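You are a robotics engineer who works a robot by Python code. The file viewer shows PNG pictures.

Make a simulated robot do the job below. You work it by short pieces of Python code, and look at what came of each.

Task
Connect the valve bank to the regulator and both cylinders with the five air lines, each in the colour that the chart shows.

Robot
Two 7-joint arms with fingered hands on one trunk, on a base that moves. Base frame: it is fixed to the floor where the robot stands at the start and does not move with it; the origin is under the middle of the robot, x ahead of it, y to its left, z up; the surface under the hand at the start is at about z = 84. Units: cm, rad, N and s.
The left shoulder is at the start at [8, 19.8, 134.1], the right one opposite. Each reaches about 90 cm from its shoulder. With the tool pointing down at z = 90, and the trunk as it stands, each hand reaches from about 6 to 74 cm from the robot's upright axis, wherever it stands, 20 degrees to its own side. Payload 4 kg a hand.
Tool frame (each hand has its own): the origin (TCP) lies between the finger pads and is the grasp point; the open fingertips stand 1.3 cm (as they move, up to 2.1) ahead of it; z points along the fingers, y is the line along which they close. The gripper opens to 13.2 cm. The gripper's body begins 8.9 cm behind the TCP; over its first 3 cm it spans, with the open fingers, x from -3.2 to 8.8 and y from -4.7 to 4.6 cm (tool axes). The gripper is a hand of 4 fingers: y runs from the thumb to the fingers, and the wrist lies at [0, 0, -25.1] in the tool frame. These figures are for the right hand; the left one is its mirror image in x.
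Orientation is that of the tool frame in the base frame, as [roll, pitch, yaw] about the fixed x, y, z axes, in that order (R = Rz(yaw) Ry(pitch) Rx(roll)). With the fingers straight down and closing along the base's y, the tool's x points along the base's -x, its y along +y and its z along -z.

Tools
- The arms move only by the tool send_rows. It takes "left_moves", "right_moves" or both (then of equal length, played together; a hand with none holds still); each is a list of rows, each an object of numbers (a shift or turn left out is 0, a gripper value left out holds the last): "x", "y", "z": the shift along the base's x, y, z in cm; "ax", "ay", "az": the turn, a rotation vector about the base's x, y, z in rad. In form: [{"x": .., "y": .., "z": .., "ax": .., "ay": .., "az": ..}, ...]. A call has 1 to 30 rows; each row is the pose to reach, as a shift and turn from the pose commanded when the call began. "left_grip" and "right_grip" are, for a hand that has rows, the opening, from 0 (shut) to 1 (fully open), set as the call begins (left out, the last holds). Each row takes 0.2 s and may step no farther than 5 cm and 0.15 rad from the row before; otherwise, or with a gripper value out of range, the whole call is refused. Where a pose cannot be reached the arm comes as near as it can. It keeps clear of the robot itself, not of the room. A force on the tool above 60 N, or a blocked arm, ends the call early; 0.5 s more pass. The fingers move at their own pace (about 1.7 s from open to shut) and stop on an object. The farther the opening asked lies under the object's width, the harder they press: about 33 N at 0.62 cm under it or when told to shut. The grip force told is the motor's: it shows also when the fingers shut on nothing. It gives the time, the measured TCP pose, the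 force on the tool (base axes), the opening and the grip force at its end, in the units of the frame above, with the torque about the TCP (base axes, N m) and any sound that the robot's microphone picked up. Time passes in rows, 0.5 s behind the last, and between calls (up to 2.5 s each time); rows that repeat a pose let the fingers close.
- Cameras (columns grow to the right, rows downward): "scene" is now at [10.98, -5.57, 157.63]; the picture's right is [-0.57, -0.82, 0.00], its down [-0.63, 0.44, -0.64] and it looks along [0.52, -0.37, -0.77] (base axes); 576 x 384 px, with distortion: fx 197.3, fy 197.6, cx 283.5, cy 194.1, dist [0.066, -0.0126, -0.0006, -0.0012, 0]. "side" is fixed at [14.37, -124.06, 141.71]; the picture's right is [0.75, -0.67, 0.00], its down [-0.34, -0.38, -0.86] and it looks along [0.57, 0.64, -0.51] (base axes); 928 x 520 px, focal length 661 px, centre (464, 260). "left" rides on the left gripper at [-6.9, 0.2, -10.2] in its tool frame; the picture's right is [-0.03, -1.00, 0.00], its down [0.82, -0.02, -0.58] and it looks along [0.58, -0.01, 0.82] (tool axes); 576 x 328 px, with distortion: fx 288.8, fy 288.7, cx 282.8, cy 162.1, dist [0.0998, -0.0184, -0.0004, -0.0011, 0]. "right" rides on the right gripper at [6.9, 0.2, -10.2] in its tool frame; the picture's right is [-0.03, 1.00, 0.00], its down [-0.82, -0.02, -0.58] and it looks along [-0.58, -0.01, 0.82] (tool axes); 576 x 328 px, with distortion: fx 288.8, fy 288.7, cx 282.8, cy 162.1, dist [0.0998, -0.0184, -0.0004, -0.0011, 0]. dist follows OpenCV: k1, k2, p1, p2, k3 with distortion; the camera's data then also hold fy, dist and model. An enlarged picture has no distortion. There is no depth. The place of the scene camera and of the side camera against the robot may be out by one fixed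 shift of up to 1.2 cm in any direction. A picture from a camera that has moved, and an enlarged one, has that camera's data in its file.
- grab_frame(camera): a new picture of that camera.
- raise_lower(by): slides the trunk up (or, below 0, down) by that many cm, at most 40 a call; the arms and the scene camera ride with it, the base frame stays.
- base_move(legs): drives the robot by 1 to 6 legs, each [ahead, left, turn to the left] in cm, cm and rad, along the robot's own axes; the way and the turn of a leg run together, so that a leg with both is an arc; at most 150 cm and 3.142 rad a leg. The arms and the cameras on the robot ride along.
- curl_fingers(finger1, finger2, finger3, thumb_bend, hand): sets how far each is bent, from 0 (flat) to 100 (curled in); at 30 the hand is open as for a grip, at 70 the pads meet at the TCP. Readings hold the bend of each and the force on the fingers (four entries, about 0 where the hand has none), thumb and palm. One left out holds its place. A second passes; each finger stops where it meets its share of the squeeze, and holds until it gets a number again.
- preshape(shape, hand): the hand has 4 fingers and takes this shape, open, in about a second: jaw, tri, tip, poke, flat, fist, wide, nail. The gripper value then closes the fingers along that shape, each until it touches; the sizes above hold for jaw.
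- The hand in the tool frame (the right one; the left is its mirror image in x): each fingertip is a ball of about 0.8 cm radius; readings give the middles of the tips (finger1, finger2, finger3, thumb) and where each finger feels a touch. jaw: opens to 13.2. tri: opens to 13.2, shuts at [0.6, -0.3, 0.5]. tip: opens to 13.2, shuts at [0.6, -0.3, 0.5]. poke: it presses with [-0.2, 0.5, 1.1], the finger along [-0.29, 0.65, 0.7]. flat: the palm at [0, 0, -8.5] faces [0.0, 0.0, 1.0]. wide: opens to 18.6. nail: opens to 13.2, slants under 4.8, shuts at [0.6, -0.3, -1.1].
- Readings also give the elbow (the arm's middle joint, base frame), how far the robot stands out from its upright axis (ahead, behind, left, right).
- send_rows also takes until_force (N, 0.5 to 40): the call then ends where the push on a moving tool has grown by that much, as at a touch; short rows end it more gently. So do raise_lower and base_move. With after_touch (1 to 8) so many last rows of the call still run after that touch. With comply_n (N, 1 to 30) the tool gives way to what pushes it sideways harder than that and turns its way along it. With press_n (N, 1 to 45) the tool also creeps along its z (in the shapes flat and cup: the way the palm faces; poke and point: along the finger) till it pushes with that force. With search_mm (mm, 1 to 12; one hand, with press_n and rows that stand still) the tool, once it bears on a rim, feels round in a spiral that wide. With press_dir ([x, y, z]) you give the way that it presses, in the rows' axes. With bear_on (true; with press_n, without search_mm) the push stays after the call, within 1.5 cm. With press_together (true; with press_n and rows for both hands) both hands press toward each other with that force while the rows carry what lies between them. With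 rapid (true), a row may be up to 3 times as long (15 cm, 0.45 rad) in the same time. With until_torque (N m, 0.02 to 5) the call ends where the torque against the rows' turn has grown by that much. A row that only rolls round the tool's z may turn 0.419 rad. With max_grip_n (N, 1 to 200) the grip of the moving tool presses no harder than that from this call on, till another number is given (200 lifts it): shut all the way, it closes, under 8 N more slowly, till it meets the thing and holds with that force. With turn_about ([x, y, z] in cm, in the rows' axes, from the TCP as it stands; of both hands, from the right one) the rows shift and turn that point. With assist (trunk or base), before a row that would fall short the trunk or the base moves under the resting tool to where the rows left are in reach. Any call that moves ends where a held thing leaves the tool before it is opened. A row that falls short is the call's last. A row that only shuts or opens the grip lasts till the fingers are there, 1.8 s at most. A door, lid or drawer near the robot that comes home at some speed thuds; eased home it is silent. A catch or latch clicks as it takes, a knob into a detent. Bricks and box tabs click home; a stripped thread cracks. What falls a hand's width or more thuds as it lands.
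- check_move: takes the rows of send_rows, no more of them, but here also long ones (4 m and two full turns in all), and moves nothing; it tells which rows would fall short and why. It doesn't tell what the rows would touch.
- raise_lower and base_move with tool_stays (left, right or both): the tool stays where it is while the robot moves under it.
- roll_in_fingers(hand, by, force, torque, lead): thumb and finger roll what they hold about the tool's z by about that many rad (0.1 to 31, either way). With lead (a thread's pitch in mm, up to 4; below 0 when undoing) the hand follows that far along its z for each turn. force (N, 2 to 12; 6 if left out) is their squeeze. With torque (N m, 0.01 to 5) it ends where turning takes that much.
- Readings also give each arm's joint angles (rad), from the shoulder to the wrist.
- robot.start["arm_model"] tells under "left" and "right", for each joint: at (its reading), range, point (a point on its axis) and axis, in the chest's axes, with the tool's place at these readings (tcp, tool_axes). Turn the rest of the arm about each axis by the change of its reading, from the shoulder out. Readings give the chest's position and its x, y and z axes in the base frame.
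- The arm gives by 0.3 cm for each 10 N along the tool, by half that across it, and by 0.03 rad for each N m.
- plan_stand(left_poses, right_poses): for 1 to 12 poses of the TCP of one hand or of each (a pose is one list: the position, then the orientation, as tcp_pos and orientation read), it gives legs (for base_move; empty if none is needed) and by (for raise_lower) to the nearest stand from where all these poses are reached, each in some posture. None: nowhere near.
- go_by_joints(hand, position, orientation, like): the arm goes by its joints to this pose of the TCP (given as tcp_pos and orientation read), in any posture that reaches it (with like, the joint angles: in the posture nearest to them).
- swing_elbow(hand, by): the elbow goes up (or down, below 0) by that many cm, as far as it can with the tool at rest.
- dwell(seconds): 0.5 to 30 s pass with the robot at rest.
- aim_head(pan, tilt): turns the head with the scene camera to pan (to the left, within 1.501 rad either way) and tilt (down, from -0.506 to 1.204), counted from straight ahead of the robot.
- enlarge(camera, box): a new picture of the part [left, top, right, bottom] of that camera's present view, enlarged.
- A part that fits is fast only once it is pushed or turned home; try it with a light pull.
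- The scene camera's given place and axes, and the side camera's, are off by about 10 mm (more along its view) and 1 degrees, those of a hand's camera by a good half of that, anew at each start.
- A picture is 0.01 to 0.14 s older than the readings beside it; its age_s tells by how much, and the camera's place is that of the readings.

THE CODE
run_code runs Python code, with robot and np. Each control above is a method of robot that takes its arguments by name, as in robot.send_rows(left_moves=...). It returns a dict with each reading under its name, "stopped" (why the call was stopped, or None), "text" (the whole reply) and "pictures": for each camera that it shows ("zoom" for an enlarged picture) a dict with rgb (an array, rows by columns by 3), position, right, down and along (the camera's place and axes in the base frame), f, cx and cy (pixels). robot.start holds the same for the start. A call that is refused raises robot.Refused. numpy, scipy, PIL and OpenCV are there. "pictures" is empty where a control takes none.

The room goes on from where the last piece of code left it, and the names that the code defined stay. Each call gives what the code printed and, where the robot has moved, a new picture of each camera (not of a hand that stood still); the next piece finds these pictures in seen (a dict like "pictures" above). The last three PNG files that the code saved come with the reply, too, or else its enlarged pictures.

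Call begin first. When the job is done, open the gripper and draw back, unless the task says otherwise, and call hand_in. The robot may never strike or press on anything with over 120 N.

Request:
begin()

```text
The code runs in /workdir/runs/start0.
time_s: 0.0
left_tcp_pos: [49.41, -2.2, 98.85]
left_orientation: [-3.141, -0.001, -3.139]
left_wrist_force: [0.0, -0.7, -0.4]
left_torque: [0.02, -0.01, -0.03]
left_gripper_width: 13.19
left_gripper_force: 0.0
left_shape: jaw
left_bend: [30.0, 30.0, 30.0, 30.0]
left_finger forces: [0.0, 0.1, 0.0, 0.0, 0.0, 0.0]
left_fingertips: [[-1.83, 7.43, 0.51], [1.81, 7.4, 0.46], [1.76, -7.39, 0.53], [-1.81, -7.37, 0.52]]
left_joint angles: [-0.487, 0.084, 1.009, 0.967, 1.857, 2.85, -2.368]
left_elbow: [23.96, 11.51, 112.52]
right_tcp_pos: [32.9, -41.45, 98.69]
right_orientation: [-3.142, -0.001, 3.141]
right_wrist_force: [-0.3, 0.1, 0.2]
right_torque: [-0.03, 0.01, 0.02]
right_gripper_width: 13.19
right_gripper_force: 0.1
right_shape: jaw
right_bend: [30.0, 30.0, 30.0, 30.0]
right_finger forces: [0.1, 0.1, 0.0, 0.0, 0.0, 0.0]
right_fingertips: [[1.87, 7.45, 0.41], [-1.87, 7.4, 0.53], [-1.81, -7.4, 0.5], [1.81, -7.4, 0.49]]
right_joint angles: [0.721, -0.691, 1.538, 1.213, 1.848, 2.861, -0.445]
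right_elbow: [11.36, -22.5, 112.92]
trunk travel left (down, up): [-75.0, 9.0]
robot x, y, heading: [-0.23, -0.05, 0.002]
stands out: [58.9, 27.5, 28.8, 49.9]
chest position: [0.3, -0.12, 134.11]
chest axes: [[1.0, 0.0, -0.0017], [0.0, 1.0, 0.001], [0.0017, -0.001, 1.0]]
head pan, tilt: [-0.611, 0.876]
at 0 s; pictures: scene, right, left, side
```

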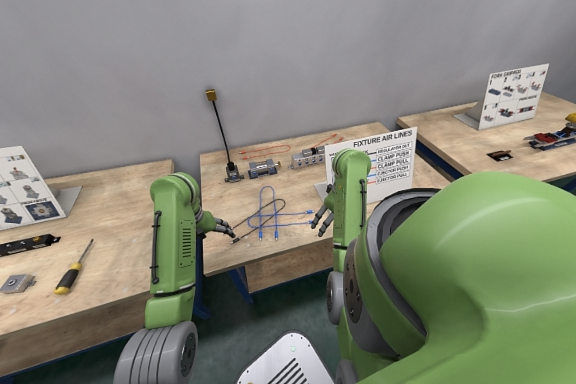

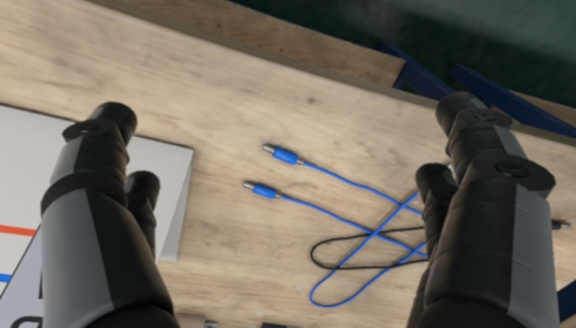

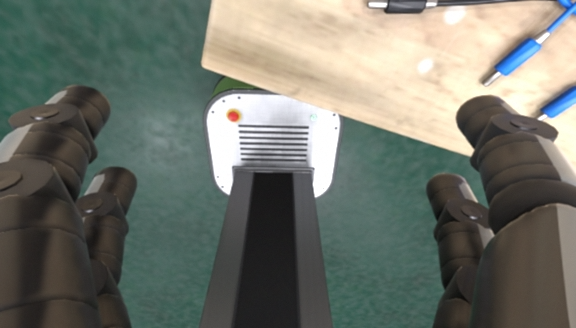

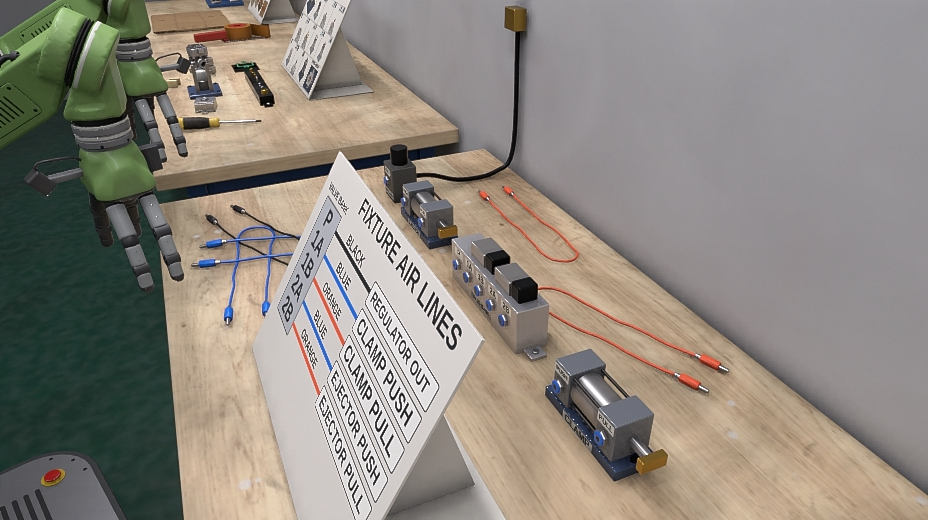

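```python
import numpy as np, json
from PIL import Image
print(robot.start.keys())
print(robot.start['arm_model'])
for k,v in robot.start['pictures'].items():
    print(k,{a:(b if a!='rgb' else b.shape) for a,b in v.items()})
r=robot.enlarge(camera='scene',box=[200,120,420,260]); 
print(r.keys()); print({a:(b if a!='rgb' else b.shape) for a,b in r['pictures']['zoom'].items()})
r=robot.enlarge(camera='side',box=[240,130,520,520])
r=robot.enlarge(camera='side',box=[370,130,740,490])
```

```text
dict_keys(['stopped', 'text', 'time_s', 'left_tcp_pos', 'left_orientation', 'left_wrist_force', 'left_torque', 'left_gripper_width', 'left_gripper_force', 'left_shape', 'left_bend', 'left_finger forces', 'left_fingertips', 'left_joint angles', 'left_elbow', 'right_tcp_pos', 'right_orientation', 'right_wrist_force', 'right_torque', 'right_gripper_width', 'right_gripper_force', 'right_shape', 'right_bend', 'right_finger forces', 'right_fingertips', 'right_joint angles', 'right_elbow', 'trunk travel left (down, up)', 'robot x, y, heading', 'stands out', 'chest position', 'chest axes', 'head pan, tilt', 'pictures', 'arm_model'])
{'left': {'at': [-0.48642, 0.08412, 1.00793, 0.96639, 1.85668, 2.84942, -2.36911], 'range': [[-1.8675, 1.8675], [-1.15192, 2.16421], [-0.45379, 1.65806], [0.03491, 2.56563], [-2.86234, 2.86234], [-2.86234, 2.86234], [-3.00197, 3.00197]], 'point': [[7.76, 19.9, 10.01], [7.77, 19.89, 0.01], [9.05, 19.21, -16.72], [23.7, 11.46, -21.23], [32.82, 6.64, -19.82], [49.0, -1.92, -10.06], [49.02, -1.92, -17.06]], 'axis': [[-0.0017, 0.001, 1.0], [-0.4675, -0.884, 0.0001], [-0.4675, -0.884, 0.0001], [-0.4675, -0.884, 0.0001], [-0.7801, 0.4125, -0.4704], [-0.6214, 0.605, 0.4978], [-0.0025, 0.0013, 1.0]], 'slides': [False, False, False, False, False, False, False], 'tcp': [49.06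, -1.95, -35.19], 'tool_axes': [[-1.0, -0.0001, -0.0025], [-0.0001, 1.0, -0.0013], [0.0025, -0.0013, -1.0]]}, 'right': {'at': [0.72169, -0.69098, 1.53851, 1.21353, 1.84743, 2.8599, -0.44523], 'range': [[-1.8675, 1.8675], [-1.15192, 2.16421], [-0.45379, 1.65806], [0.03491, 2.56563], [-2.86234, 2.86234], [-2.86234, 2.86234], [-3.00197, 3.00197]], 'point': [[7.76, -19.61, 10.05], [7.77, -19.62, 0.05], [-0.24, -12.56, -12.92], [11.01, -22.46, -21.3], [18.75, -29.27, -19.86], [32.48, -41.35, -10.06], [32.49, -41.36, -17.06]], 'axis': [[0.0017, -0.001, -1.0], [-0.6606, -0.7507, -0.0004], [-0.6606, -0.7507, -0.0004], [-0.6606, -0.7507, -0.0004], [0.6615, -0.5824, 0.4725], [0.7828, -0.3735, -0.4977], [0.0026, -0.0012, -1.0]], 'slides': [False, False, False, False, False, False, False], 'tcp': [32.54, -41.38, -35.19], 'tool_axes': [[-1.0, 0.0, -0.0026], [0.0, 1.0, -0.0012], [0.0026, -0.0012, -1.0]]}}
scene {'position': array([ 10.98,  -5.57, 157.63]), 'right': array([-5.739e-01, -8.189e-01,  1.000e-04]), 'down': array([-0.6301,  0.4415, -0.6388]), 'along': array([ 0.523 , -0.3667, -0.7694]), 'f': 197.3, 'cx': 283.5, 'cy': 194.1, 'fy': 197.6, 'dist': array([ 0.066 , -0.0126, -0.0006, -0.0012,  0.    ]), 'model': 'radial', 'age_s': 0.05, 'rgb': (384, 576, 3)}
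right {'position': array([ 25.97, -41.35, 108.7 ]), 'right': array([0.0243, 0.9997, 0.002 ]), 'down': array([ 0.8166, -0.021 ,  0.5768]), 'along': array([ 0.5767, -0.0124, -0.8169]), 'f': 288.8, 'cx': 282.8, 'cy': 162.1, 'fy': 288.7, 'dist': array([ 0.0998, -0.0184, -0.0004, -0.0011,  0.    ]), 'model': 'radial', 'age_s': 0.045, 'rgb': (328, 576, 3)}
left {'position': array([ 56.37,  -2.03, 108.81]), 'right': array([ 0.0242, -0.9997, -0.001 ]), 'down': array([-0.8158, -0.0204,  0.5781]), 'along': array([-0.5779, -0.0132, -0.816 ]), 'f': 288.8, 'cx': 282.8, 'cy': 162.1, 'fy': 288.7, 'dist': array([ 0.0998, -0.0184, -0.0004, -0.0011,  0.    ]), 'model': 'radial', 'age_s': 0.045, 'rgb': (328, 576, 3)}
side {'position': array([  14.37, -124.06,  141.71]), 'right': array([ 0.7465, -0.6654,  0.    ]), 'down': array([-0.3364, -0.3775, -0.8628]), 'along': array([ 0.574 ,  0.6441, -0.5056]), 'f': 661.4, 'cx': 464.0, 'cy': 260.0, 'age_s': 0.061, 'rgb': (520, 928, 3)}
dict_keys(['stopped', 'text', '2.67 times; it has an f, cx and cy of its own', 'pictures'])
{'position': array([ 10.98,  -5.57, 157.63]), 'right': array([-5.739e-01, -8.189e-01,  1.000e-04]), 'down': array([-0.6301,  0.4415, -0.6388]), 'along': array([ 0.523 , -0.3667, -0.7694]), 'f': 527.0, 'cx': 220.2, 'cy': 202.5, 'age_s': 0.05, 'rgb': (384, 576, 3)}
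at 0 s; pictures: 002_zoom.png, 003_zoom.png, 004_zoom.png
```

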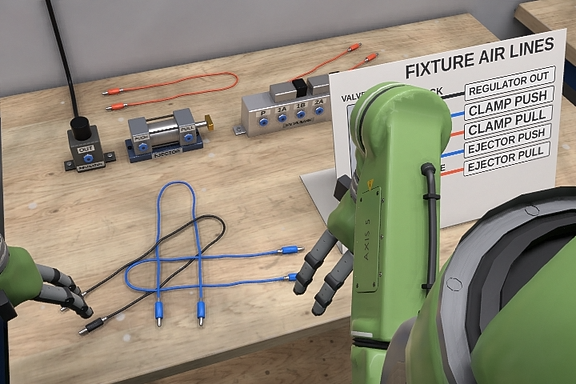

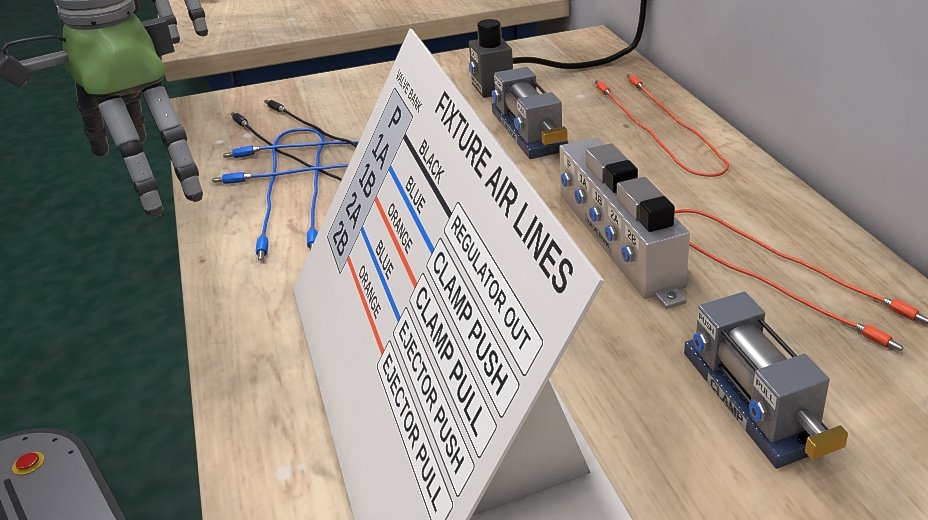

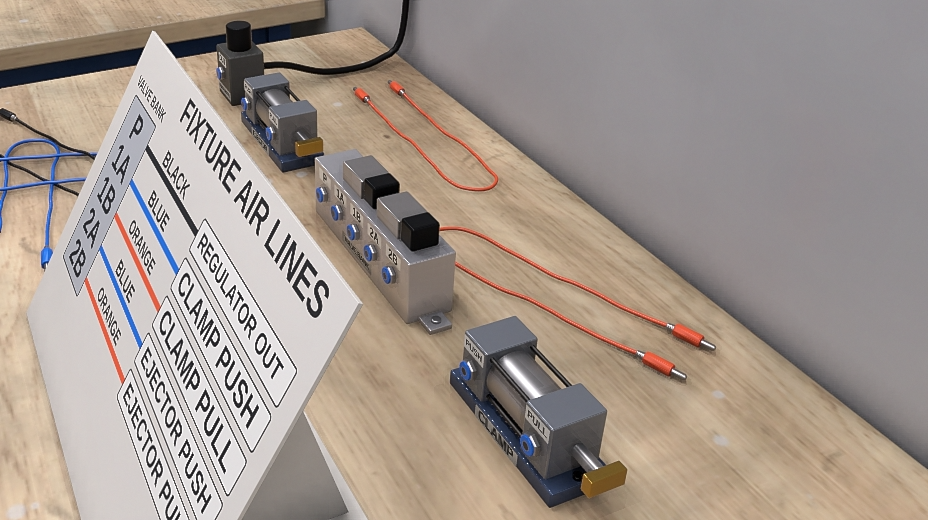

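```python
import cv2
from scipy.spatial.transform import Rotation as Rot
np.set_printoptions(precision=2,suppress=True,linewidth=160)
def ray(p,u,v):
    f=p['f'];fy=p.get('fy',f)
    if 'dist' in p and p['dist'] is not None:
        K=np.array([[f,0,p['cx']],[0,fy,p['cy']],[0,0,1.]])
        x,y=cv2.undistortPointsIter(np.array([[[u,v]]],float),K,np.array(p['dist'],float),None,None,(cv2.TERM_CRITERIA_COUNT|cv2.TERM_CRITERIA_EPS,50,1e-9))[0,0]
    else: x,y=(u-p['cx'])/f,(v-p['cy'])/fy
    d=np.array(p['along'])+x*np.array(p['right'])+y*np.array(p['down'])
    return np.array(p['position'],float),d/np.linalg.norm(d)
def onz(p,u,v,z=84):
    o,d=ray(p,u,v); return o+d*(z-o[2])/d[2]
def proj(p,X):
    X=np.array(X,float)-p['position']
    c=np.array([X@p['right'],X@p['down'],X@p['along']])
    x,y=c[0]/c[2],c[1]/c[2]
    if 'dist' in p and p['dist'] is not None:
        k1,k2,p1,p2,k3=p['dist']; r2=x*x+y*y; s=1+k1*r2+k2*r2*r2+k3*r2**3
        x,y=x*s+2*p1*x*y+p2*(r2+2*x*x), y*s+p1*(r2+2*y*y)+2*p2*x*y
    return np.array([p['cx']+p['f']*x,p['cy']+p.get('fy',p['f'])*y])
def tri(obs):
    A=np.zeros((3,3));b=np.zeros(3);rs=[]
    for p,u,v in obs:
        o,d=ray(p,u,v);M=np.eye(3)-np.outer(d,d);A+=M;b+=M@o;rs.append((o,M))
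    X=np.linalg.solve(A,b)
    return X,[float(np.linalg.norm(M@(X-o))) for o,M in rs]
S=robot.start['pictures']
sc=S['scene'];sd=S['side']
for n,(u,v) in dict(tableFL=(204,277),tableBL=(200,154),tableBR=(378,123),reg=(234,181),ej=(263,177),vb=(305,168),blk1=(234,242),blk2=(231,231),b1=(261,238),b2=(276,238),b3=(310,212),b4=(310,223),o1=(242,153),o2=(243,158),chartL=(315,186)).items():
    print(n,onz(sc,u,v))
print()
for n,(u,v) in dict(tableFL=(162,203),tableBL=(483,149),reg=(392,200),ej=(430,249),vb=(518,354),clamp1=(545,390),clamp2=(611,480),blk1=(213,219),blk2=(239,209),b1=(213,244),b2=(205,264),b3=(229,316),b4=(266,307),o1=(484,196),o2=(508,191),o3=(710,363),o4=(689,383),chartL=(254,350),chartback=(505,520),tf=(184,520)).items():
    print(n,onz(sd,u,v))
```

```text
tableFL [45.95  4.27 84.  ]
tableBL [112.87 -18.61  84.  ]
tableBR [  75.3  -128.26   84.  ]
reg [ 82.63 -24.95  84.  ]
ej [ 76.65 -38.55  84.  ]
vb [ 69.4  -60.81  84.  ]
blk1 [ 51.99 -10.1   84.  ]
blk2 [ 57.23 -11.26  84.  ]
b1 [ 47.25 -19.8   84.  ]
b2 [ 43.73 -24.8   84.  ]
b3 [ 45.6  -44.43  84.  ]
b4 [ 41.2  -40.74  84.  ]
o1 [100.28 -38.7   84.  ]
o2 [ 96.01 -37.1   84.  ]
chartL [ 56.28 -56.62  84.  ]

tableFL [49.45  7.15 84.  ]
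tableBL [118.64 -13.96  84.  ]
reg [ 85.03 -22.67  84.  ]
ej [ 77.95 -43.64  84.  ]
vb [ 68.31 -74.81  84.  ]
clamp1 [ 65.59 -82.31  84.  ]
clamp2 [ 60.1  -97.07  84.  ]
blk1 [54.14 -6.62 84.  ]
blk2 [59.85 -5.82 84.  ]
b1 [ 49.95 -16.22  84.  ]
b2 [ 45.96 -22.11  84.  ]
b3 [ 42.32 -39.43  84.  ]
b4 [ 47.62 -40.95  84.  ]
o1 [100.38 -33.76  84.  ]
o2 [105.85 -35.3   84.  ]
o3 [ 86.45 -93.6   84.  ]
o4 [ 80.69 -93.95  84.  ]
chartL [ 41.34 -49.58  84.  ]
chartback [ 47.71 -93.01  84.  ]
tf [ 22.96 -70.95  84.  ]
at 0 s; pictures: none, as the robot has not moved
```

```python
import time
r=robot.enlarge(camera='left',box=[350,0,576,128]); zl=r['pictures']['zoom']
r=robot.enlarge(camera='side',box=[430,220,580,370]); zs=r['pictures']['zoom']
r=robot.enlarge(camera='scene',box=[215,135,335,195]); zc=r['pictures']['zoom']
L=S['left']
print('table corner',onz(L,202,66),onz(L,470,153))
for z in (20,25,30,35): print(z,onz(L,275,92,z),onz(L,207,130,z),onz(L,340,130,z))
```

```text
table corner [48.52  4.59 84.  ] [ 40.37 -21.04  84.  ]
20 [20.89 -0.31 20.  ] [ 6.46 23.13 20.  ] [  7.65 -23.02  20.  ]
25 [22.89 -0.41 25.  ] [ 9.27 21.71 25.  ] [ 10.39 -21.84  25.  ]
30 [24.89 -0.5  30.  ] [12.08 20.3  30.  ] [ 13.13 -20.66  30.  ]
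35 [26.89 -0.6  35.  ] [14.89 18.88 35.  ] [ 15.88 -19.48  35.  ]
at 0 s; pictures: 005_zoom.png, 006_zoom.png, 007_zoom.png
```

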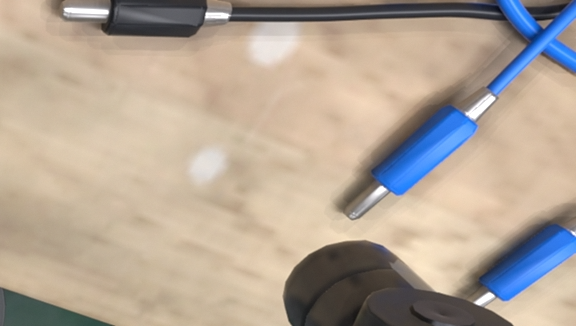

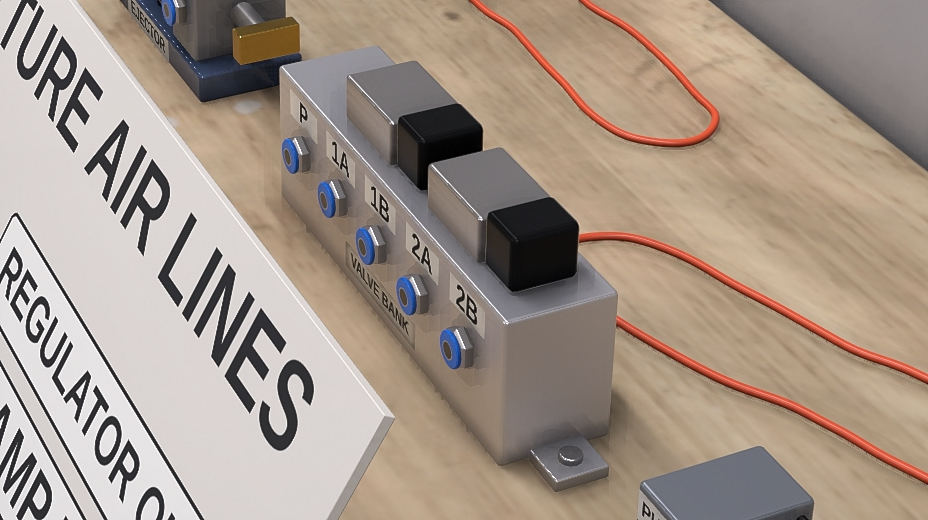

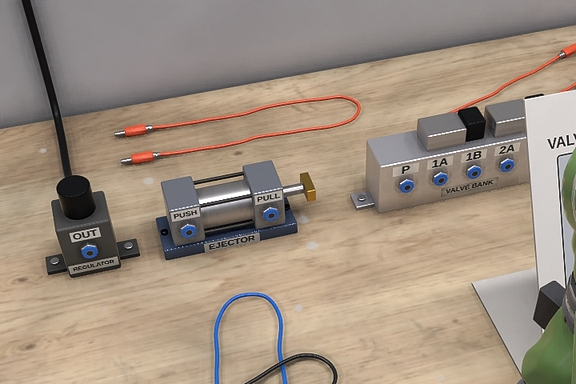

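```python
th=np.radians(-18.0)
def toT(X): 
    X=np.array(X,float); c,s=np.cos(th),np.sin(th); return np.array([c*X[0]+s*X[1],-s*X[0]+c*X[1],X[2]])
for n,o in dict(TL=[(sc,324.5,145.5),(sd,341,152)],TR=[(sc,417.5,127),(sd,484,340)],P=[(zc,406,186),(zs,289,156)],A1=[(zc,440,179),(zs,325,200)],B1=[(zc,474,172),(zs,366,246)],A2=[(zc,507,165),(zs,406,295)],vbTL=[(zc,378,167),(zs,280,65)]).items():
    X,e=tri(o);print(n,X,toT(X),e)
R_=S['right']
print(toT(onz(R_,195,147)),toT(onz(R_,176,261)),toT(onz(R_,130,14)),toT(onz(R_,420,97)),toT(onz(L,202,66)),toT(onz(L,470,153)))
print(toT(onz(sc,315,186)),toT(onz(sc,412,188)),toT(onz(sd,254,350)),toT(onz(sd,472,486)))
```

```text
TL [ 54.5  -55.22 110.93] [ 68.89 -35.67 110.93] [0.7447216266128719, 0.7447216266128764]
TR [ 41.54 -95.05 110.64] [ 68.88 -77.56 110.64] [0.8465033730648618, 0.8465033730648667]
P [ 70.92 -57.51  88.74] [ 85.22 -32.78  88.74] [0.9849574359230105, 0.9849574359230123]
A1 [ 69.71 -61.28  88.7 ] [ 85.23 -36.74  88.7 ] [0.9748235462832526, 0.9748235462832422]
B1 [ 68.53 -65.13  88.67] [ 85.3  -40.77  88.67] [1.0170257607993616, 1.0170257607993682]
A2 [ 67.29 -68.87  88.68] [ 85.28 -44.71  88.68] [0.9996210948609234, 0.9996210948608955]
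vbTL [ 72.67 -54.88  91.57] [ 86.07 -29.74  91.57] [1.0512324482777118, 1.051232448277726]
[ 54.9  -35.21  84.  ] [ 73.77 -35.32  84.  ] [ 44.5  -40.98  84.  ] [ 43.96 -16.63  84.  ] [44.73 19.35 84.  ] [44.89 -7.53 84.  ]
[ 71.02 -36.46  84.  ] [ 55.96 -80.71  84.  ] [ 54.64 -34.38  84.  ] [ 72.8  -68.35  84.  ]
at 0 s; pictures: none, as the robot has not moved
```

```python
def show(r,keys=None):
    print('stopped:',r['stopped'],'t',r.get('time_s'))
    for h in ('left','right'):
        if h+'_tcp_pos' in r:
            print(h,'T',toT(r[h+'_tcp_pos']),'ori',np.array(r[h+'_orientation']),'F',r[h+'_wrist_force'],'w',r[h+'_gripper_width'],'gf',r[h+'_gripper_force'],'elb',toT(r[h+'_elbow']),'q',r[h+'_joint angles'])
    print('base',r.get('robot x, y, heading'),'chest',r.get('chest position'),r.get('stands out'))
r=robot.raise_lower(by=8.5); show(r)
rows=[{'z':z} for z in (3,6,9,12,14,14)]
print(robot.check_move(left_moves=rows,right_moves=rows)['text'])
r=robot.send_rows(left_moves=rows,right_moves=rows); show(r)
print(r['text'])
```

```text
stopped: None t 1.6
left T [ 47.66  13.24 107.14] ori [ 3.14 -0.   -3.14] F [0.7, 0.1, -0.3] w 13.19 gf 0.1 elb [ 19.52  18.18 121.17] q [-0.487, 0.079, 1.042, 0.935, 1.862, 2.843, -2.363]
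right T [ 44.06 -29.51 107.15] ori [ 3.14 -0.    3.14] F [-0.4, -0.6, -0.3] w 13.19 gf 0.0 elb [ 17.38 -18.27 121.21] q [0.723, -0.705, 1.574, 1.189, 1.852, 2.854, -0.44]
base [-0.23, -0.05, 0.002] chest [0.11, -0.13, 142.24] [58.9, 27.5, 28.8, 49.9]
left hand would fall short: row 5, 6 (row 5: joint 3, 6 at its end (1 is at the shoulder); short by 1.7 cm and 0.0 rad; no clear posture reaches the last pose from here; it does with the base 0.0 cm ahead and 10.0 to the left; it does with the tool turned by [-0.262, 0.0, 0.0] rad about the base axes; with assist the robot looks for a place from which the rows are in reach)
right hand would fall short: row 1, 2, 3, 4, 5, 6 (row 1: the arm would meet the robot's body; short by 2.9 cm and 0.0 rad; no clear posture reaches the last pose from here; it does with the base 0.0 cm ahead and 20.0 to the left; with assist the robot looks for a place from which the rows are in reach)
left fingertips at the last pose, as now bent (base frame): [[51.1, 5.4, 120.7], [47.5, 5.4, 120.7], [47.5, -9.4, 120.7], [51.1, -9.4, 120.7]]
right fingertips at the last pose, as now bent (base frame): [[31.0, -34.1, 120.7], [34.6, -34.1, 120.7], [34.6, -48.9, 120.7], [31.0, -48.9, 120.7]]
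stopped: stopped in row 2 (right hand): the arm was blocked (arm near the robot's body); the commanded pose is now the measured one t 3.1
left T [ 47.8   13.17 110.24] ori [ 3.14 -0.   -3.14] F [-0.3, 0.9, -0.2] w 13.19 gf 0.1 elb [ 19.44  18.29 124.06] q [-0.487, 0.056, 1.229, 0.78, 1.826, 2.882, -2.398]
right T [ 44.09 -29.39 107.16] ori [ 3.14 -0.    3.14] F [-0.3, 0.2, -0.3] w 13.19 gf 0.0 elb [ 17.57 -17.86 121.12] q [0.723, -0.709, 1.58, 1.187, 1.85, 2.857, -0.443]
base [-0.23, -0.05, 0.002] chest [0.11, -0.14, 142.24] [58.9, 27.5, 28.8, 49.9]
time_s: 3.1
left_tcp_pos: [49.53, -2.25, 110.24]
left_orientation: [3.14, -0.003, -3.139]
left_wrist_force: [-0.3, 0.9, -0.2]
left_torque: [-0.03, 0.02, 0.0]
left_gripper_width: 13.19
left_gripper_force: 0.1
left_shape: jaw
left_bend: [30.0, 30.0, 30.0, 30.0]
left_finger forces: [0.0, 0.0, 0.0, 0.0, 0.0, 0.0]
left_fingertips: [[-1.83, 7.43, 0.51], [1.81, 7.4, 0.46], [1.76, -7.39, 0.53], [-1.81, -7.37, 0.52]]
left_joint angles: [-0.487, 0.056, 1.229, 0.78, 1.826, 2.882, -2.398]
left_elbow: [24.14, 11.39, 124.06]
right_tcp_pos: [32.85, -41.58, 107.16]
right_orientation: [3.14, -0.003, 3.141]
right_wrist_force: [-0.3, 0.2, -0.3]
right_torque: [0.04, -0.01, 0.01]
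right_gripper_width: 13.19
right_gripper_force: 0.0
right_shape: jaw
right_bend: [30.0, 30.0, 30.0, 30.0]
right_finger forces: [0.0, 0.0, 0.1, 0.0, 0.0, 0.0]
right_fingertips: [[1.87, 7.45, 0.41], [-1.87, 7.4, 0.53], [-1.81, -7.4, 0.5], [1.81, -7.4, 0.49]]
right_joint angles: [0.723, -0.709, 1.58, 1.187, 1.85, 2.857, -0.443]
right_elbow: [11.19, -22.41, 121.12]
right hand out of reach, approached as far as the arm can: row 1 (row 1: the arm would meet the robot's body; short by 2.8 cm and 0.0 rad)
left joints allow a turn about the tool's z of: [1.047, -5.236]
right joints allow a turn about the tool's z of: [3.316, 0.0]
trunk travel left (down, up): [-83.1, 0.9]
robot x, y, heading: [-0.23, -0.05, 0.002]
stands out: [58.9, 27.5, 28.8, 49.9]
chest position: [0.11, -0.14, 142.24]
chest axes: [[1.0, 0.0, -0.0016], [0.0, 1.0, 0.001], [0.0016, -0.001, 1.0]]
head pan, tilt: [-0.611, 0.876]
stops so far: 1
stopped in row 2 (right hand): the arm was blocked (arm near the robot's body); the commanded pose is now the measured one
at 3 s; pictures: scene, right, left, side
```

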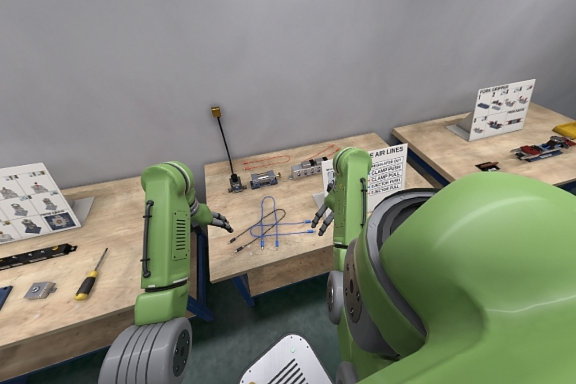

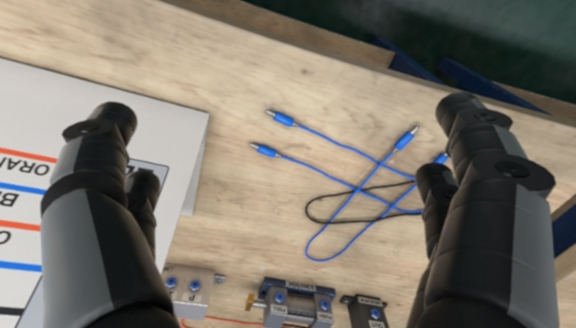

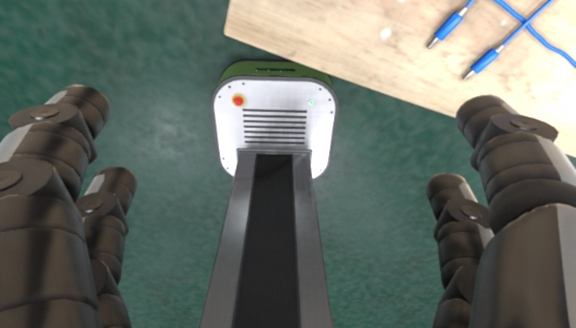

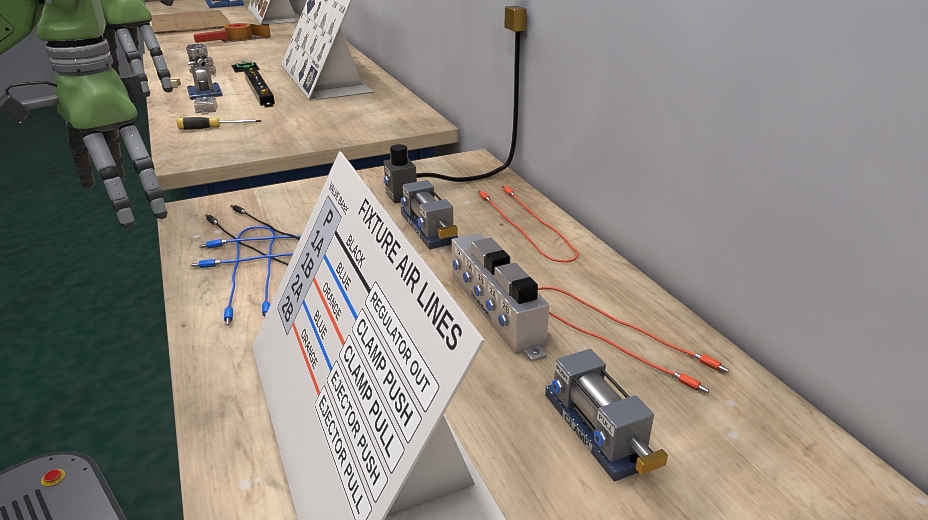

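```python
AM=robot.start['arm_model']
def fk_chest(h,q):
    m=AM[h]; R=np.eye(3); p=np.zeros(3); pts=[]; axs=[]
    for i in range(7):
        a=np.array(m['axis'][i]);a=a/np.linalg.norm(a); c=np.array(m['point'][i])
        pts.append(R@c+p); axs.append(R@a)
        Ri=Rot.from_rotvec(a*(q[i]-m['at'][i])).as_matrix()
        p=p+R@(c-Ri@c); R=R@Ri
    T=np.array(m['tool_axes']).T
    return R@np.array(m['tcp'])+p, R@T, np.array(pts), np.array(axs)
def fk(h,q,cp,ca):
    C=np.array(ca).T; t,R,pts,ax=fk_chest(h,q)
    return C@t+cp, C@R, pts@C.T+cp
for h in ('left','right'):
    t,R,pts=fk(h,r[h+'_joint angles'],np.array(r['chest position']),r['chest axes'])
    print(t,r[h+'_tcp_pos'],Rot.from_matrix(R).as_euler('xyz'));print(pts)
    t,R,pts,ax=fk_chest(h,np.zeros(7)); print('zero',t,R,pts,ax,sep='\n')
```

```text
[ 49.09  -2.08 110.38] [49.53, -2.25, 110.24] [ 3.14 -0.   -3.14]
[[  7.89  19.75 152.26]
 [  7.88  19.75 142.26]
 [  8.72  19.31 125.49]
 [ 23.85  11.29 124.21]
 [ 32.96   6.47 125.67]
 [ 49.1   -2.08 135.51]
 [ 49.1   -2.07 128.51]]
zero
[  7.91  19.8  -89.22]
[[-0.  1.  0.]
 [ 1.  0. -0.]
 [-0.  0. -1.]]
[[  7.76  19.9   10.01]
 [  7.77  19.89   0.01]
 [  7.8   19.87 -16.78]
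 [ 11.43  19.85 -33.57]
 [  7.84  19.84 -43.34]
 [  7.88  19.82 -64.09]
 [  7.88  19.81 -71.09]]
[[-0.    0.    1.  ]
 [-0.   -1.    0.  ]
 [-0.   -1.    0.  ]
 [-0.   -1.    0.  ]
 [-0.    0.    1.  ]
 [-0.   -0.87  0.5 ]
 [-0.    0.    1.  ]]
[ 32.51 -41.48 107.42] [32.85, -41.58, 107.16] [ 3.14 -0.    3.14]
[[  7.89 -19.76 152.26]
 [  7.88 -19.76 142.26]
 [ -0.32 -12.52 129.5 ]
 [ 11.05 -22.56 121.45]
 [ 18.79 -29.38 122.84]
 [ 32.54 -41.51 132.55]
 [ 32.53 -41.5  125.55]]
zero
[  7.92 -19.71 -89.18]
[[ 0.  1.  0.]
 [ 1. -0. -0.]
 [-0.  0. -1.]]
[[  7.76 -19.61  10.05]
 [  7.77 -19.62   0.05]
 [  7.81 -19.64 -16.75]
 [ 11.44 -19.66 -33.53]
 [  7.85 -19.67 -43.3 ]
 [  7.88 -19.69 -64.05]
 [  7.89 -19.69 -71.05]]
[[ 0.   -0.   -1.  ]
 [ 0.   -1.    0.  ]
 [ 0.   -1.    0.  ]
 [ 0.   -1.    0.  ]
 [ 0.   -0.   -1.  ]
 [ 0.   -0.87 -0.5 ]
 [ 0.   -0.   -1.  ]]
at 3 s; pictures: none, as the robot has not moved
```

```python
r=robot.base_move(legs=[[0,0,-0.316]]); show(r)
r=robot.aim_head(pan=0,tilt=1.0); show(r)
```

```text
stopped: None t 4.7
left T [ 49.5   -2.2  110.18] ori [ 3.14 -0.    2.83] F [0.0, 0.1, 0.1] w 13.19 gf 0.1 elb [ 24.05  11.08 123.98] q [-0.485, 0.056, 1.229, 0.778, 1.826, 2.882, -2.4]
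right T [ 32.71 -41.71 107.16] ori [ 3.14 -0.    2.82] F [0.3, 0.0, -0.2] w 13.19 gf 0.1 elb [ 10.98 -22.68 121.32] q [0.721, -0.709, 1.581, 1.187, 1.85, 2.857, -0.442]
base [-0.09, 0.16, -0.321] chest [0.13, -0.14, 142.24] [59.0, 27.5, 28.9, 49.8]
stopped: None t 6.1
left T [ 49.39  -2.26 110.23] ori [ 3.14 -0.    2.83] F [-0.8, -0.5, 0.3] w 13.19 gf 0.1 elb [ 24.05  11.08 123.98] q [-0.487, 0.056, 1.229, 0.778, 1.826, 2.882, -2.4]
right T [ 32.76 -41.67 107.17] ori [ 3.14 -0.    2.82] F [0.0, 0.2, 0.0] w 13.19 gf 0.0 elb [ 10.98 -22.68 121.32] q [0.723, -0.709, 1.581, 1.187, 1.85, 2.857, -0.443]
base [-0.09, 0.16, -0.321] chest [0.14, -0.16, 142.1] [58.9, 27.5, 28.8, 49.9]
at 6 s; pictures: scene, right, left, side
```

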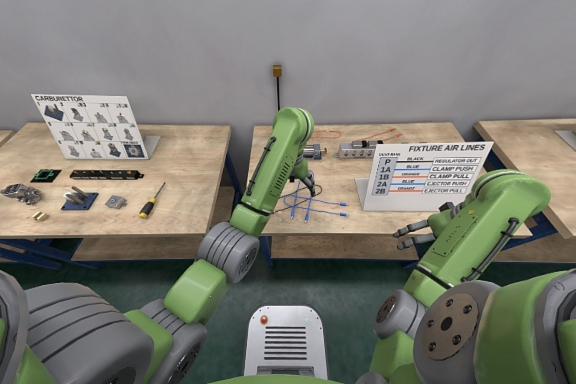

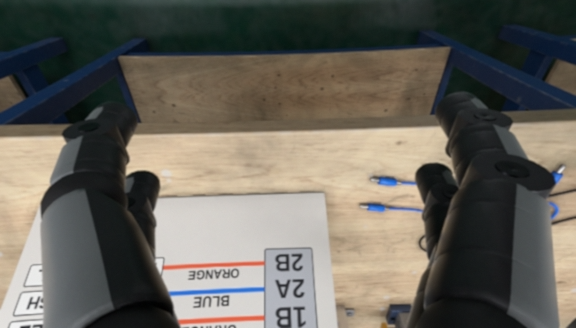

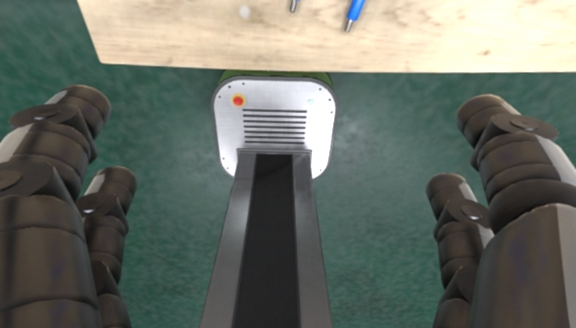

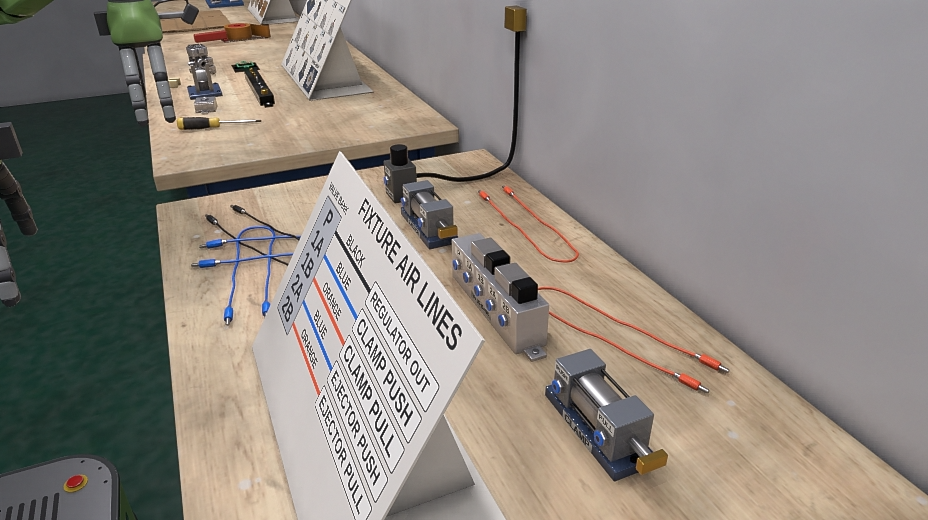

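```python
r=robot.enlarge(camera='scene',box=[345,125,505,225]); 
S1=dict(seen)
for z in (10,15,20,25,30):
    print(z,'scene',toT(onz(S1['scene'],272,259,z)),toT(onz(S1['scene'],400,261,z)),'right',toT(onz(S1['right'],448,45,z)),toT(onz(S1['right'],120,54,z)), 'base',toT(onz(S1['scene'],285,306,z)))
print(toT(onz(S1['left'],100,63)),toT(onz(S1['left'],570,72)))
r=robot.enlarge(camera='scene',box=[230,205,420,330]); 
```

```text
10 scene [51.81  8.54 10.  ] [ 50.75 -87.54  10.  ] right [53.94 14.64 10.  ] [ 53.67 -98.83  10.  ] base [21.2  -1.16 10.  ]
15 scene [50.51  8.26 15.  ] [ 49.49 -84.71  15.  ] right [52.63 12.02 15.  ] [ 52.37 -96.16  15.  ] base [20.89 -1.13 15.  ]
20 scene [49.21  7.98 20.  ] [ 48.22 -81.89  20.  ] right [51.32  9.41 20.  ] [ 51.08 -93.49  20.  ] base [20.59 -1.1  20.  ]
25 scene [47.92  7.69 25.  ] [ 46.96 -79.07  25.  ] right [50.02  6.79 25.  ] [ 49.78 -90.82  25.  ] base [20.28 -1.07 25.  ]
30 scene [46.62  7.41 30.  ] [ 45.7  -76.24  30.  ] right [48.71  4.18 30.  ] [ 48.49 -88.16  30.  ] base [19.97 -1.04 30.  ]
[44.65 19.54 84.  ] [ 44.48 -36.59  84.  ]
at 6 s; pictures: 015_zoom.png, 016_zoom.png
```

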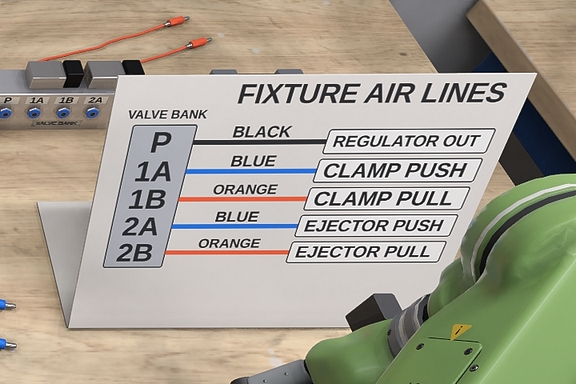

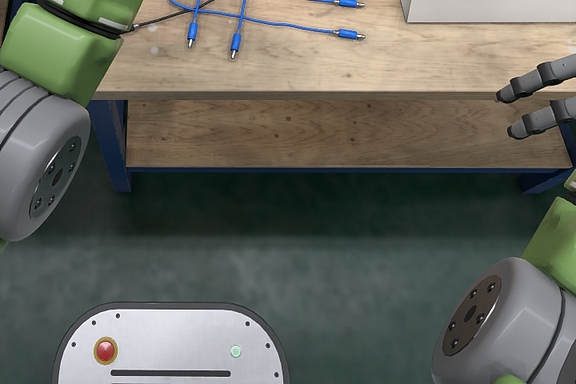

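```python
for shp in ('tri','tip','nail'):
    r=robot.preshape(shape=shp,hand='left'); print(shp,r['left_gripper_width'],r['left_fingertips'],r['left_bend'])
    for g in (0.4,0.2,0.1,0.0):
        r=robot.send_rows(left_moves=[{}],left_grip=g,max_grip_n=10)
        print('  ',g,r['left_gripper_width'],r['left_fingertips'],r['left_bend'])
        if g==0.1:
            Image.fromarray(r['pictures']['left']['rgb']).save(f'shape_{shp}.png') if 'left' in r['pictures'] else print(r['pictures'].keys())
```

```text
tri 13.19 [[-1.83, 7.43, 0.51], [1.81, 7.4, 0.46], [1.76, -7.39, 0.53], [-1.81, -7.37, 0.52]] [30.0, 30.0, 30.0, 30.0]
   0.4 4.96 [[-1.74, 3.05, 0.46], [1.85, 3.07, 0.55], [1.76, -3.13, 0.51], [-1.81, -3.4, 0.47]] [56.0, 56.0, 56.0, 54.0]
   0.2 2.53 [[-1.79, 1.77, 0.39], [1.74, 1.81, 0.47], [1.82, -1.79, 0.32], [-1.73, -2.03, 0.55]] [64.0, 64.0, 64.0, 62.0]
   0.1 1.14 [[-1.85, 1.2, 0.56], [1.78, 1.3, 0.49], [1.84, -1.16, 0.44], [-1.78, -1.21, 0.53]] [68.0, 68.0, 68.0, 66.0]
dict_keys([])
   0.0 0.02 [[-1.81, 0.54, 0.5], [1.8, 0.58, 0.5], [1.75, -0.6, 0.49], [-1.75, -0.55, 0.44]] [71.0, 71.0, 71.0, 70.0]
tip 12.27 [[-1.75, 6.99, 0.8], [1.84, 6.98, 0.69], [1.79, -6.98, 0.65], [-1.86, -7.11, 0.69]] [32.0, 32.0, 32.0, 33.0]
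   0.4 5.05 [[-1.81, 3.09, 0.47], [1.77, 3.2, 0.43], [1.77, -3.2, 0.45], [-1.8, -3.47, 0.56]] [56.0, 56.0, 56.0, 54.0]
   0.2 2.51 [[-1.75, 2.06, 0.55], [1.84, 2.01, 0.51], [1.8, -1.99, 0.49], [-1.78, -2.14, 0.58]] [63.0, 63.0, 63.0, 62.0]
   0.1 1.2 [[-1.79, 1.17, 0.33], [1.76, 1.09, 0.4], [1.78, -1.11, 0.4], [-1.75, -1.12, 0.41]] [68.0, 68.0, 68.0, 67.0]
dict_keys([])
   0.0 0.0 [[-1.79, 0.67, 0.57], [1.77, 0.61, 0.51], [1.85, -0.62, 0.44], [-1.77, -0.53, 0.52]] [71.0, 71.0, 71.0, 70.0]
nail 12.31 [[-1.84, 7.13, 0.62], [1.81, 7.15, 0.76], [1.73, -7.09, 0.71], [-1.78, -7.11, 0.7]] [32.0, 32.0, 32.0, 33.0]
   0.4 5.26 [[-1.76, 3.41, -0.75], [1.85, 3.47, -0.76], [1.8, -3.48, -0.65], [-1.79, -3.51, -0.7]] [57.0, 56.0, 56.0, 40.0]
   0.2 2.62 [[-1.83, 1.99, -1.07], [1.89, 1.98, -1.1], [1.76, -1.95, -1.12], [-1.81, -2.14, -1.07]] [68.0, 68.0, 68.0, 51.0]
   0.1 1.32 [[-1.84, 1.41, -1.12], [1.78, 1.44, -1.08], [1.77, -1.4, -1.15], [-1.82, -1.54, -1.1]] [72.0, 72.0, 72.0, 56.0]
dict_keys([])
   0.0 0.02 [[-1.82, 0.49, -1.07], [1.8, 0.68, -1.03], [1.81, -0.62, -1.11], [-1.79, -0.59, -1.13]] [75.0, 75.0, 75.0, 85.0]
at 26 s; pictures: scene, left, side
```

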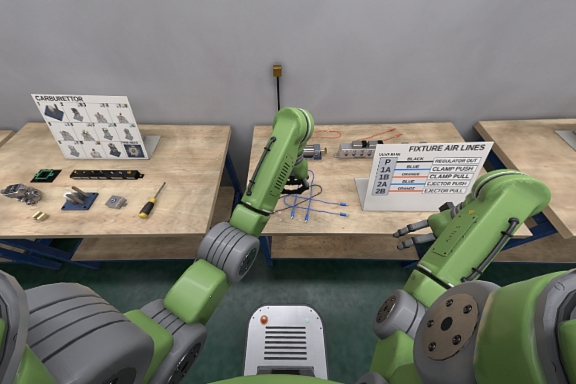

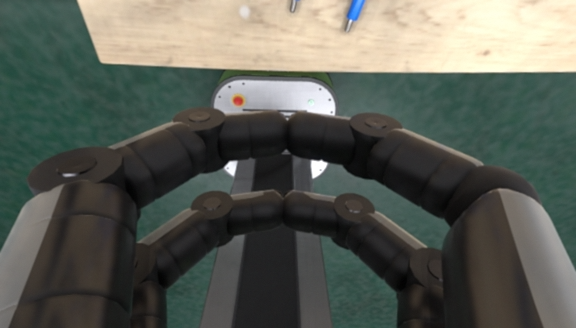

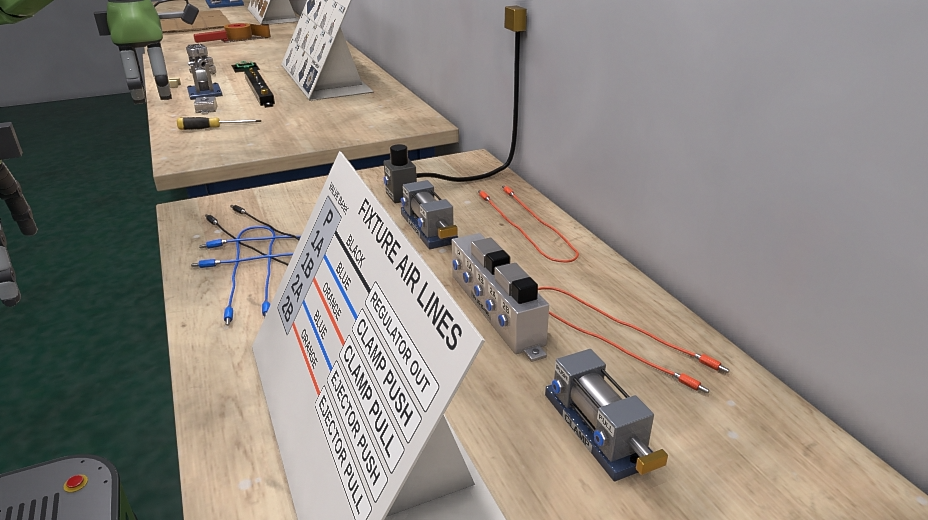

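```python
r=robot.preshape(shape='jaw',hand='left')
r=robot.send_rows(left_moves=[{}],left_grip=0.1,max_grip_n=10); print(r['left_gripper_width'],r['left_fingertips'],r['left_bend'])
LAST=r
robot.enlarge(camera='side',box=[70,0,250,110])
from scipy.optimize import least_squares
RT=Rot.from_euler('z',th).as_matrix()   # T -> base
def toB(X): return RT@np.array(X,float)
def toolR(h,yaw=0.,tilt=0.,roll=0.):
    # in T frame. yaw: direction of 'forward' (away from the camera) ; tilt: fingers lean forward; roll about forward
    f=np.array([np.cos(yaw),np.sin(yaw),0]);Z=np.array([0,0,1.])
    z=-np.cos(tilt)*Z+np.sin(tilt)*f; x=np.cos(tilt)*f+np.sin(tilt)*Z
    if h=='right': x=-x
    R=np.column_stack([x,np.cross(z,x),z])
    return Rot.from_rotvec(f*roll).as_matrix()@R
def ik(h,pT,R_T,base,cz,q0=None,heading=0.,elbow_up=0.02,n=12,seed=0):
    # base=(n,t) of robot axis in T; heading relative to T
    H=Rot.from_euler('z',heading).as_matrix()
    pc=H.T@(np.array(pT,float)-np.array([base[0],base[1],cz])); Rc=H.T@R_T
    rg=np.array(AM[h]['range']); lo,hi=rg[:,0]+0.02,rg[:,1]-0.02
    rs=np.random.RandomState(seed); out=[]
    for k in range(n):
        x0=np.clip(np.array(q0,float),lo+1e-3,hi-1e-3) if (q0 is not None and k==0) else lo+(hi-lo)*rs.rand(7)
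        def res(q):
            t,R,pts,ax=fk_chest(h,q)
            return np.r_[t-pc,30*Rot.from_matrix(R@Rc.T).as_rotvec(),elbow_up*(pts[3][2]-20)*0.1]
        s=least_squares(res,x0,bounds=(lo,hi),max_nfev=80)
        e=np.linalg.norm(s.fun[:6])
        pts=fk_chest(h,s.x)[2]@H.T+np.array([base[0],base[1],cz])
        out.append((e,s.x,pts))
    out.sort(key=lambda a:a[0]); return out
for h,p,b in (('right',(80,-45,89),(22,-25)),('left',(80,-45,89),(22,-60)),('right',(80,-71,89),(22,-50))):
  for tilt in (0,0.4):
    o=ik(h,p,toolR(h,0,tilt),b,142,n=6)
    print(h,p,tilt)
    for e,q,pts in o[:4]: print('  %.2f'%e,q,'elb',pts[3],'wr',pts[5])
```

```text
1.14 [[-1.78, 0.83, 0.28], [1.84, 0.86, 0.27], [1.78, -0.77, 0.31], [-1.87, -1.33, 0.42]] [71.0, 71.0, 71.0, 66.0]
right (80, -45, 89) 0
  0.00 [0.01 0.25 1.04 0.05 2.67 1.6  1.09] elb [ 51.09 -44.79 124.55] wr [ 80.   -44.99 114.13]
  0.00 [0.01 0.25 1.04 0.05 2.67 1.6  1.09] elb [ 51.09 -44.79 124.55] wr [ 80.   -44.99 114.13]
  0.00 [0.01 0.25 1.04 0.05 2.67 1.6  1.09] elb [ 51.09 -44.79 124.55] wr [ 80.   -44.99 114.13]
  0.00 [ 0.01  0.25  1.03  0.05  0.48 -1.6  -1.1 ] elb [ 51.1  -44.79 124.55] wr [ 80.   -45.01 114.13]
right (80, -45, 89) 0.4
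  0.00 [ 0.01 -0.31  1.5   0.14  0.3  -1.08 -1.29] elb [ 41.51 -44.74 123.1 ] wr [ 70.22 -45.01 112.15]
  0.00 [ 0.01  0.41 -0.43  1.79  2.66  1.63  1.07] elb [ 39.58 -44.74 109.75] wr [ 70.21 -44.99 112.14]
  0.00 [ 0.01 -0.32  1.45  0.23  2.84  1.12  1.26] elb [ 41.15 -44.74 122.13] wr [ 70.21 -44.99 112.14]
  0.00 [ 0.01 -0.32  1.28  0.48  2.81  1.23  1.22] elb [ 40.38 -44.74 119.49] wr [ 70.21 -44.99 112.14]
left (80, -45, 89) 0
  0.00 [-0.1   0.26  1.02  0.05  2.66  1.6   1.19] elb [ 51.23 -42.21 124.56] wr [ 79.99 -45.01 114.13]
  0.00 [-0.1   0.27  1.02  0.05  0.48 -1.6  -1.  ] elb [ 51.24 -42.21 124.57] wr [ 80.   -45.01 114.13]
  0.00 [-0.1   0.27  1.02  0.05  0.48 -1.6  -1.  ] elb [ 51.24 -42.21 124.57] wr [ 80.   -45.01 114.13]
  0.00 [-0.1   0.25  0.98  0.14  2.65  1.65  1.17] elb [ 50.89 -42.18 123.57] wr [ 79.99 -45.01 114.13]
left (80, -45, 89) 0.4
  0.00 [-0.12 -0.29  1.53  0.05  2.8   1.05  1.44] elb [ 42.01 -41.61 123.87] wr [ 70.2  -45.01 112.14]
  0.00 [-0.12  0.41 -0.43  1.78  2.6   1.64  1.2 ] elb [ 39.79 -41.35 109.8 ] wr [ 70.2  -45.01 112.14]
  0.00 [-0.12 -0.08  0.59  1.17  2.65  1.53  1.25] elb [ 39.7  -41.34 112.39] wr [ 70.2  -45.01 112.14]
  0.00 [-0.12 -0.29  1.21  0.56  0.3  -1.27 -1.08] elb [ 40.38 -41.41 118.54] wr [ 70.22 -45.01 112.15]
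right (80, -71, 89) 0
  0.00 [0.03 0.25 1.03 0.05 2.67 1.6  1.07] elb [ 51.1  -70.21 124.55] wr [ 80.   -70.99 114.13]
  0.00 [ 0.03  0.25  1.03  0.05  0.48 -1.6  -1.12] elb [ 51.11 -70.22 124.56] wr [ 80.   -71.01 114.13]
  0.00 [ 0.03  0.25  1.03  0.05  0.48 -1.6  -1.12] elb [ 51.11 -70.22 124.56] wr [ 80.   -71.01 114.13]
  0.00 [0.03 0.23 0.82 0.43 2.59 1.79 0.99] elb [ 49.94 -70.19 120.48] wr [ 80.   -70.99 114.13]
right (80, -71, 89) 0.4
  0.00 [ 0.03 -0.32  1.45  0.22  0.32 -1.12 -1.31] elb [ 41.22 -70.03 122.26] wr [ 70.22 -71.01 112.15]
  0.00 [ 0.03 -0.33  1.4   0.31  2.84  1.16  1.22] elb [ 40.89 -70.01 121.28] wr [ 70.21 -70.99 112.14]
  0.00 [ 0.03 -0.24  0.97  0.84  2.76  1.39  1.14] elb [ 39.7  -69.98 115.66] wr [ 70.21 -70.99 112.15]
  0.01 [ 0.03 -0.27  1.07  0.74  2.78  1.34  1.16] elb [ 39.84 -69.98 116.72] wr [ 70.2  -70.99 112.15]
at 30 s; pictures: scene, left, side, 035_zoom.png
```

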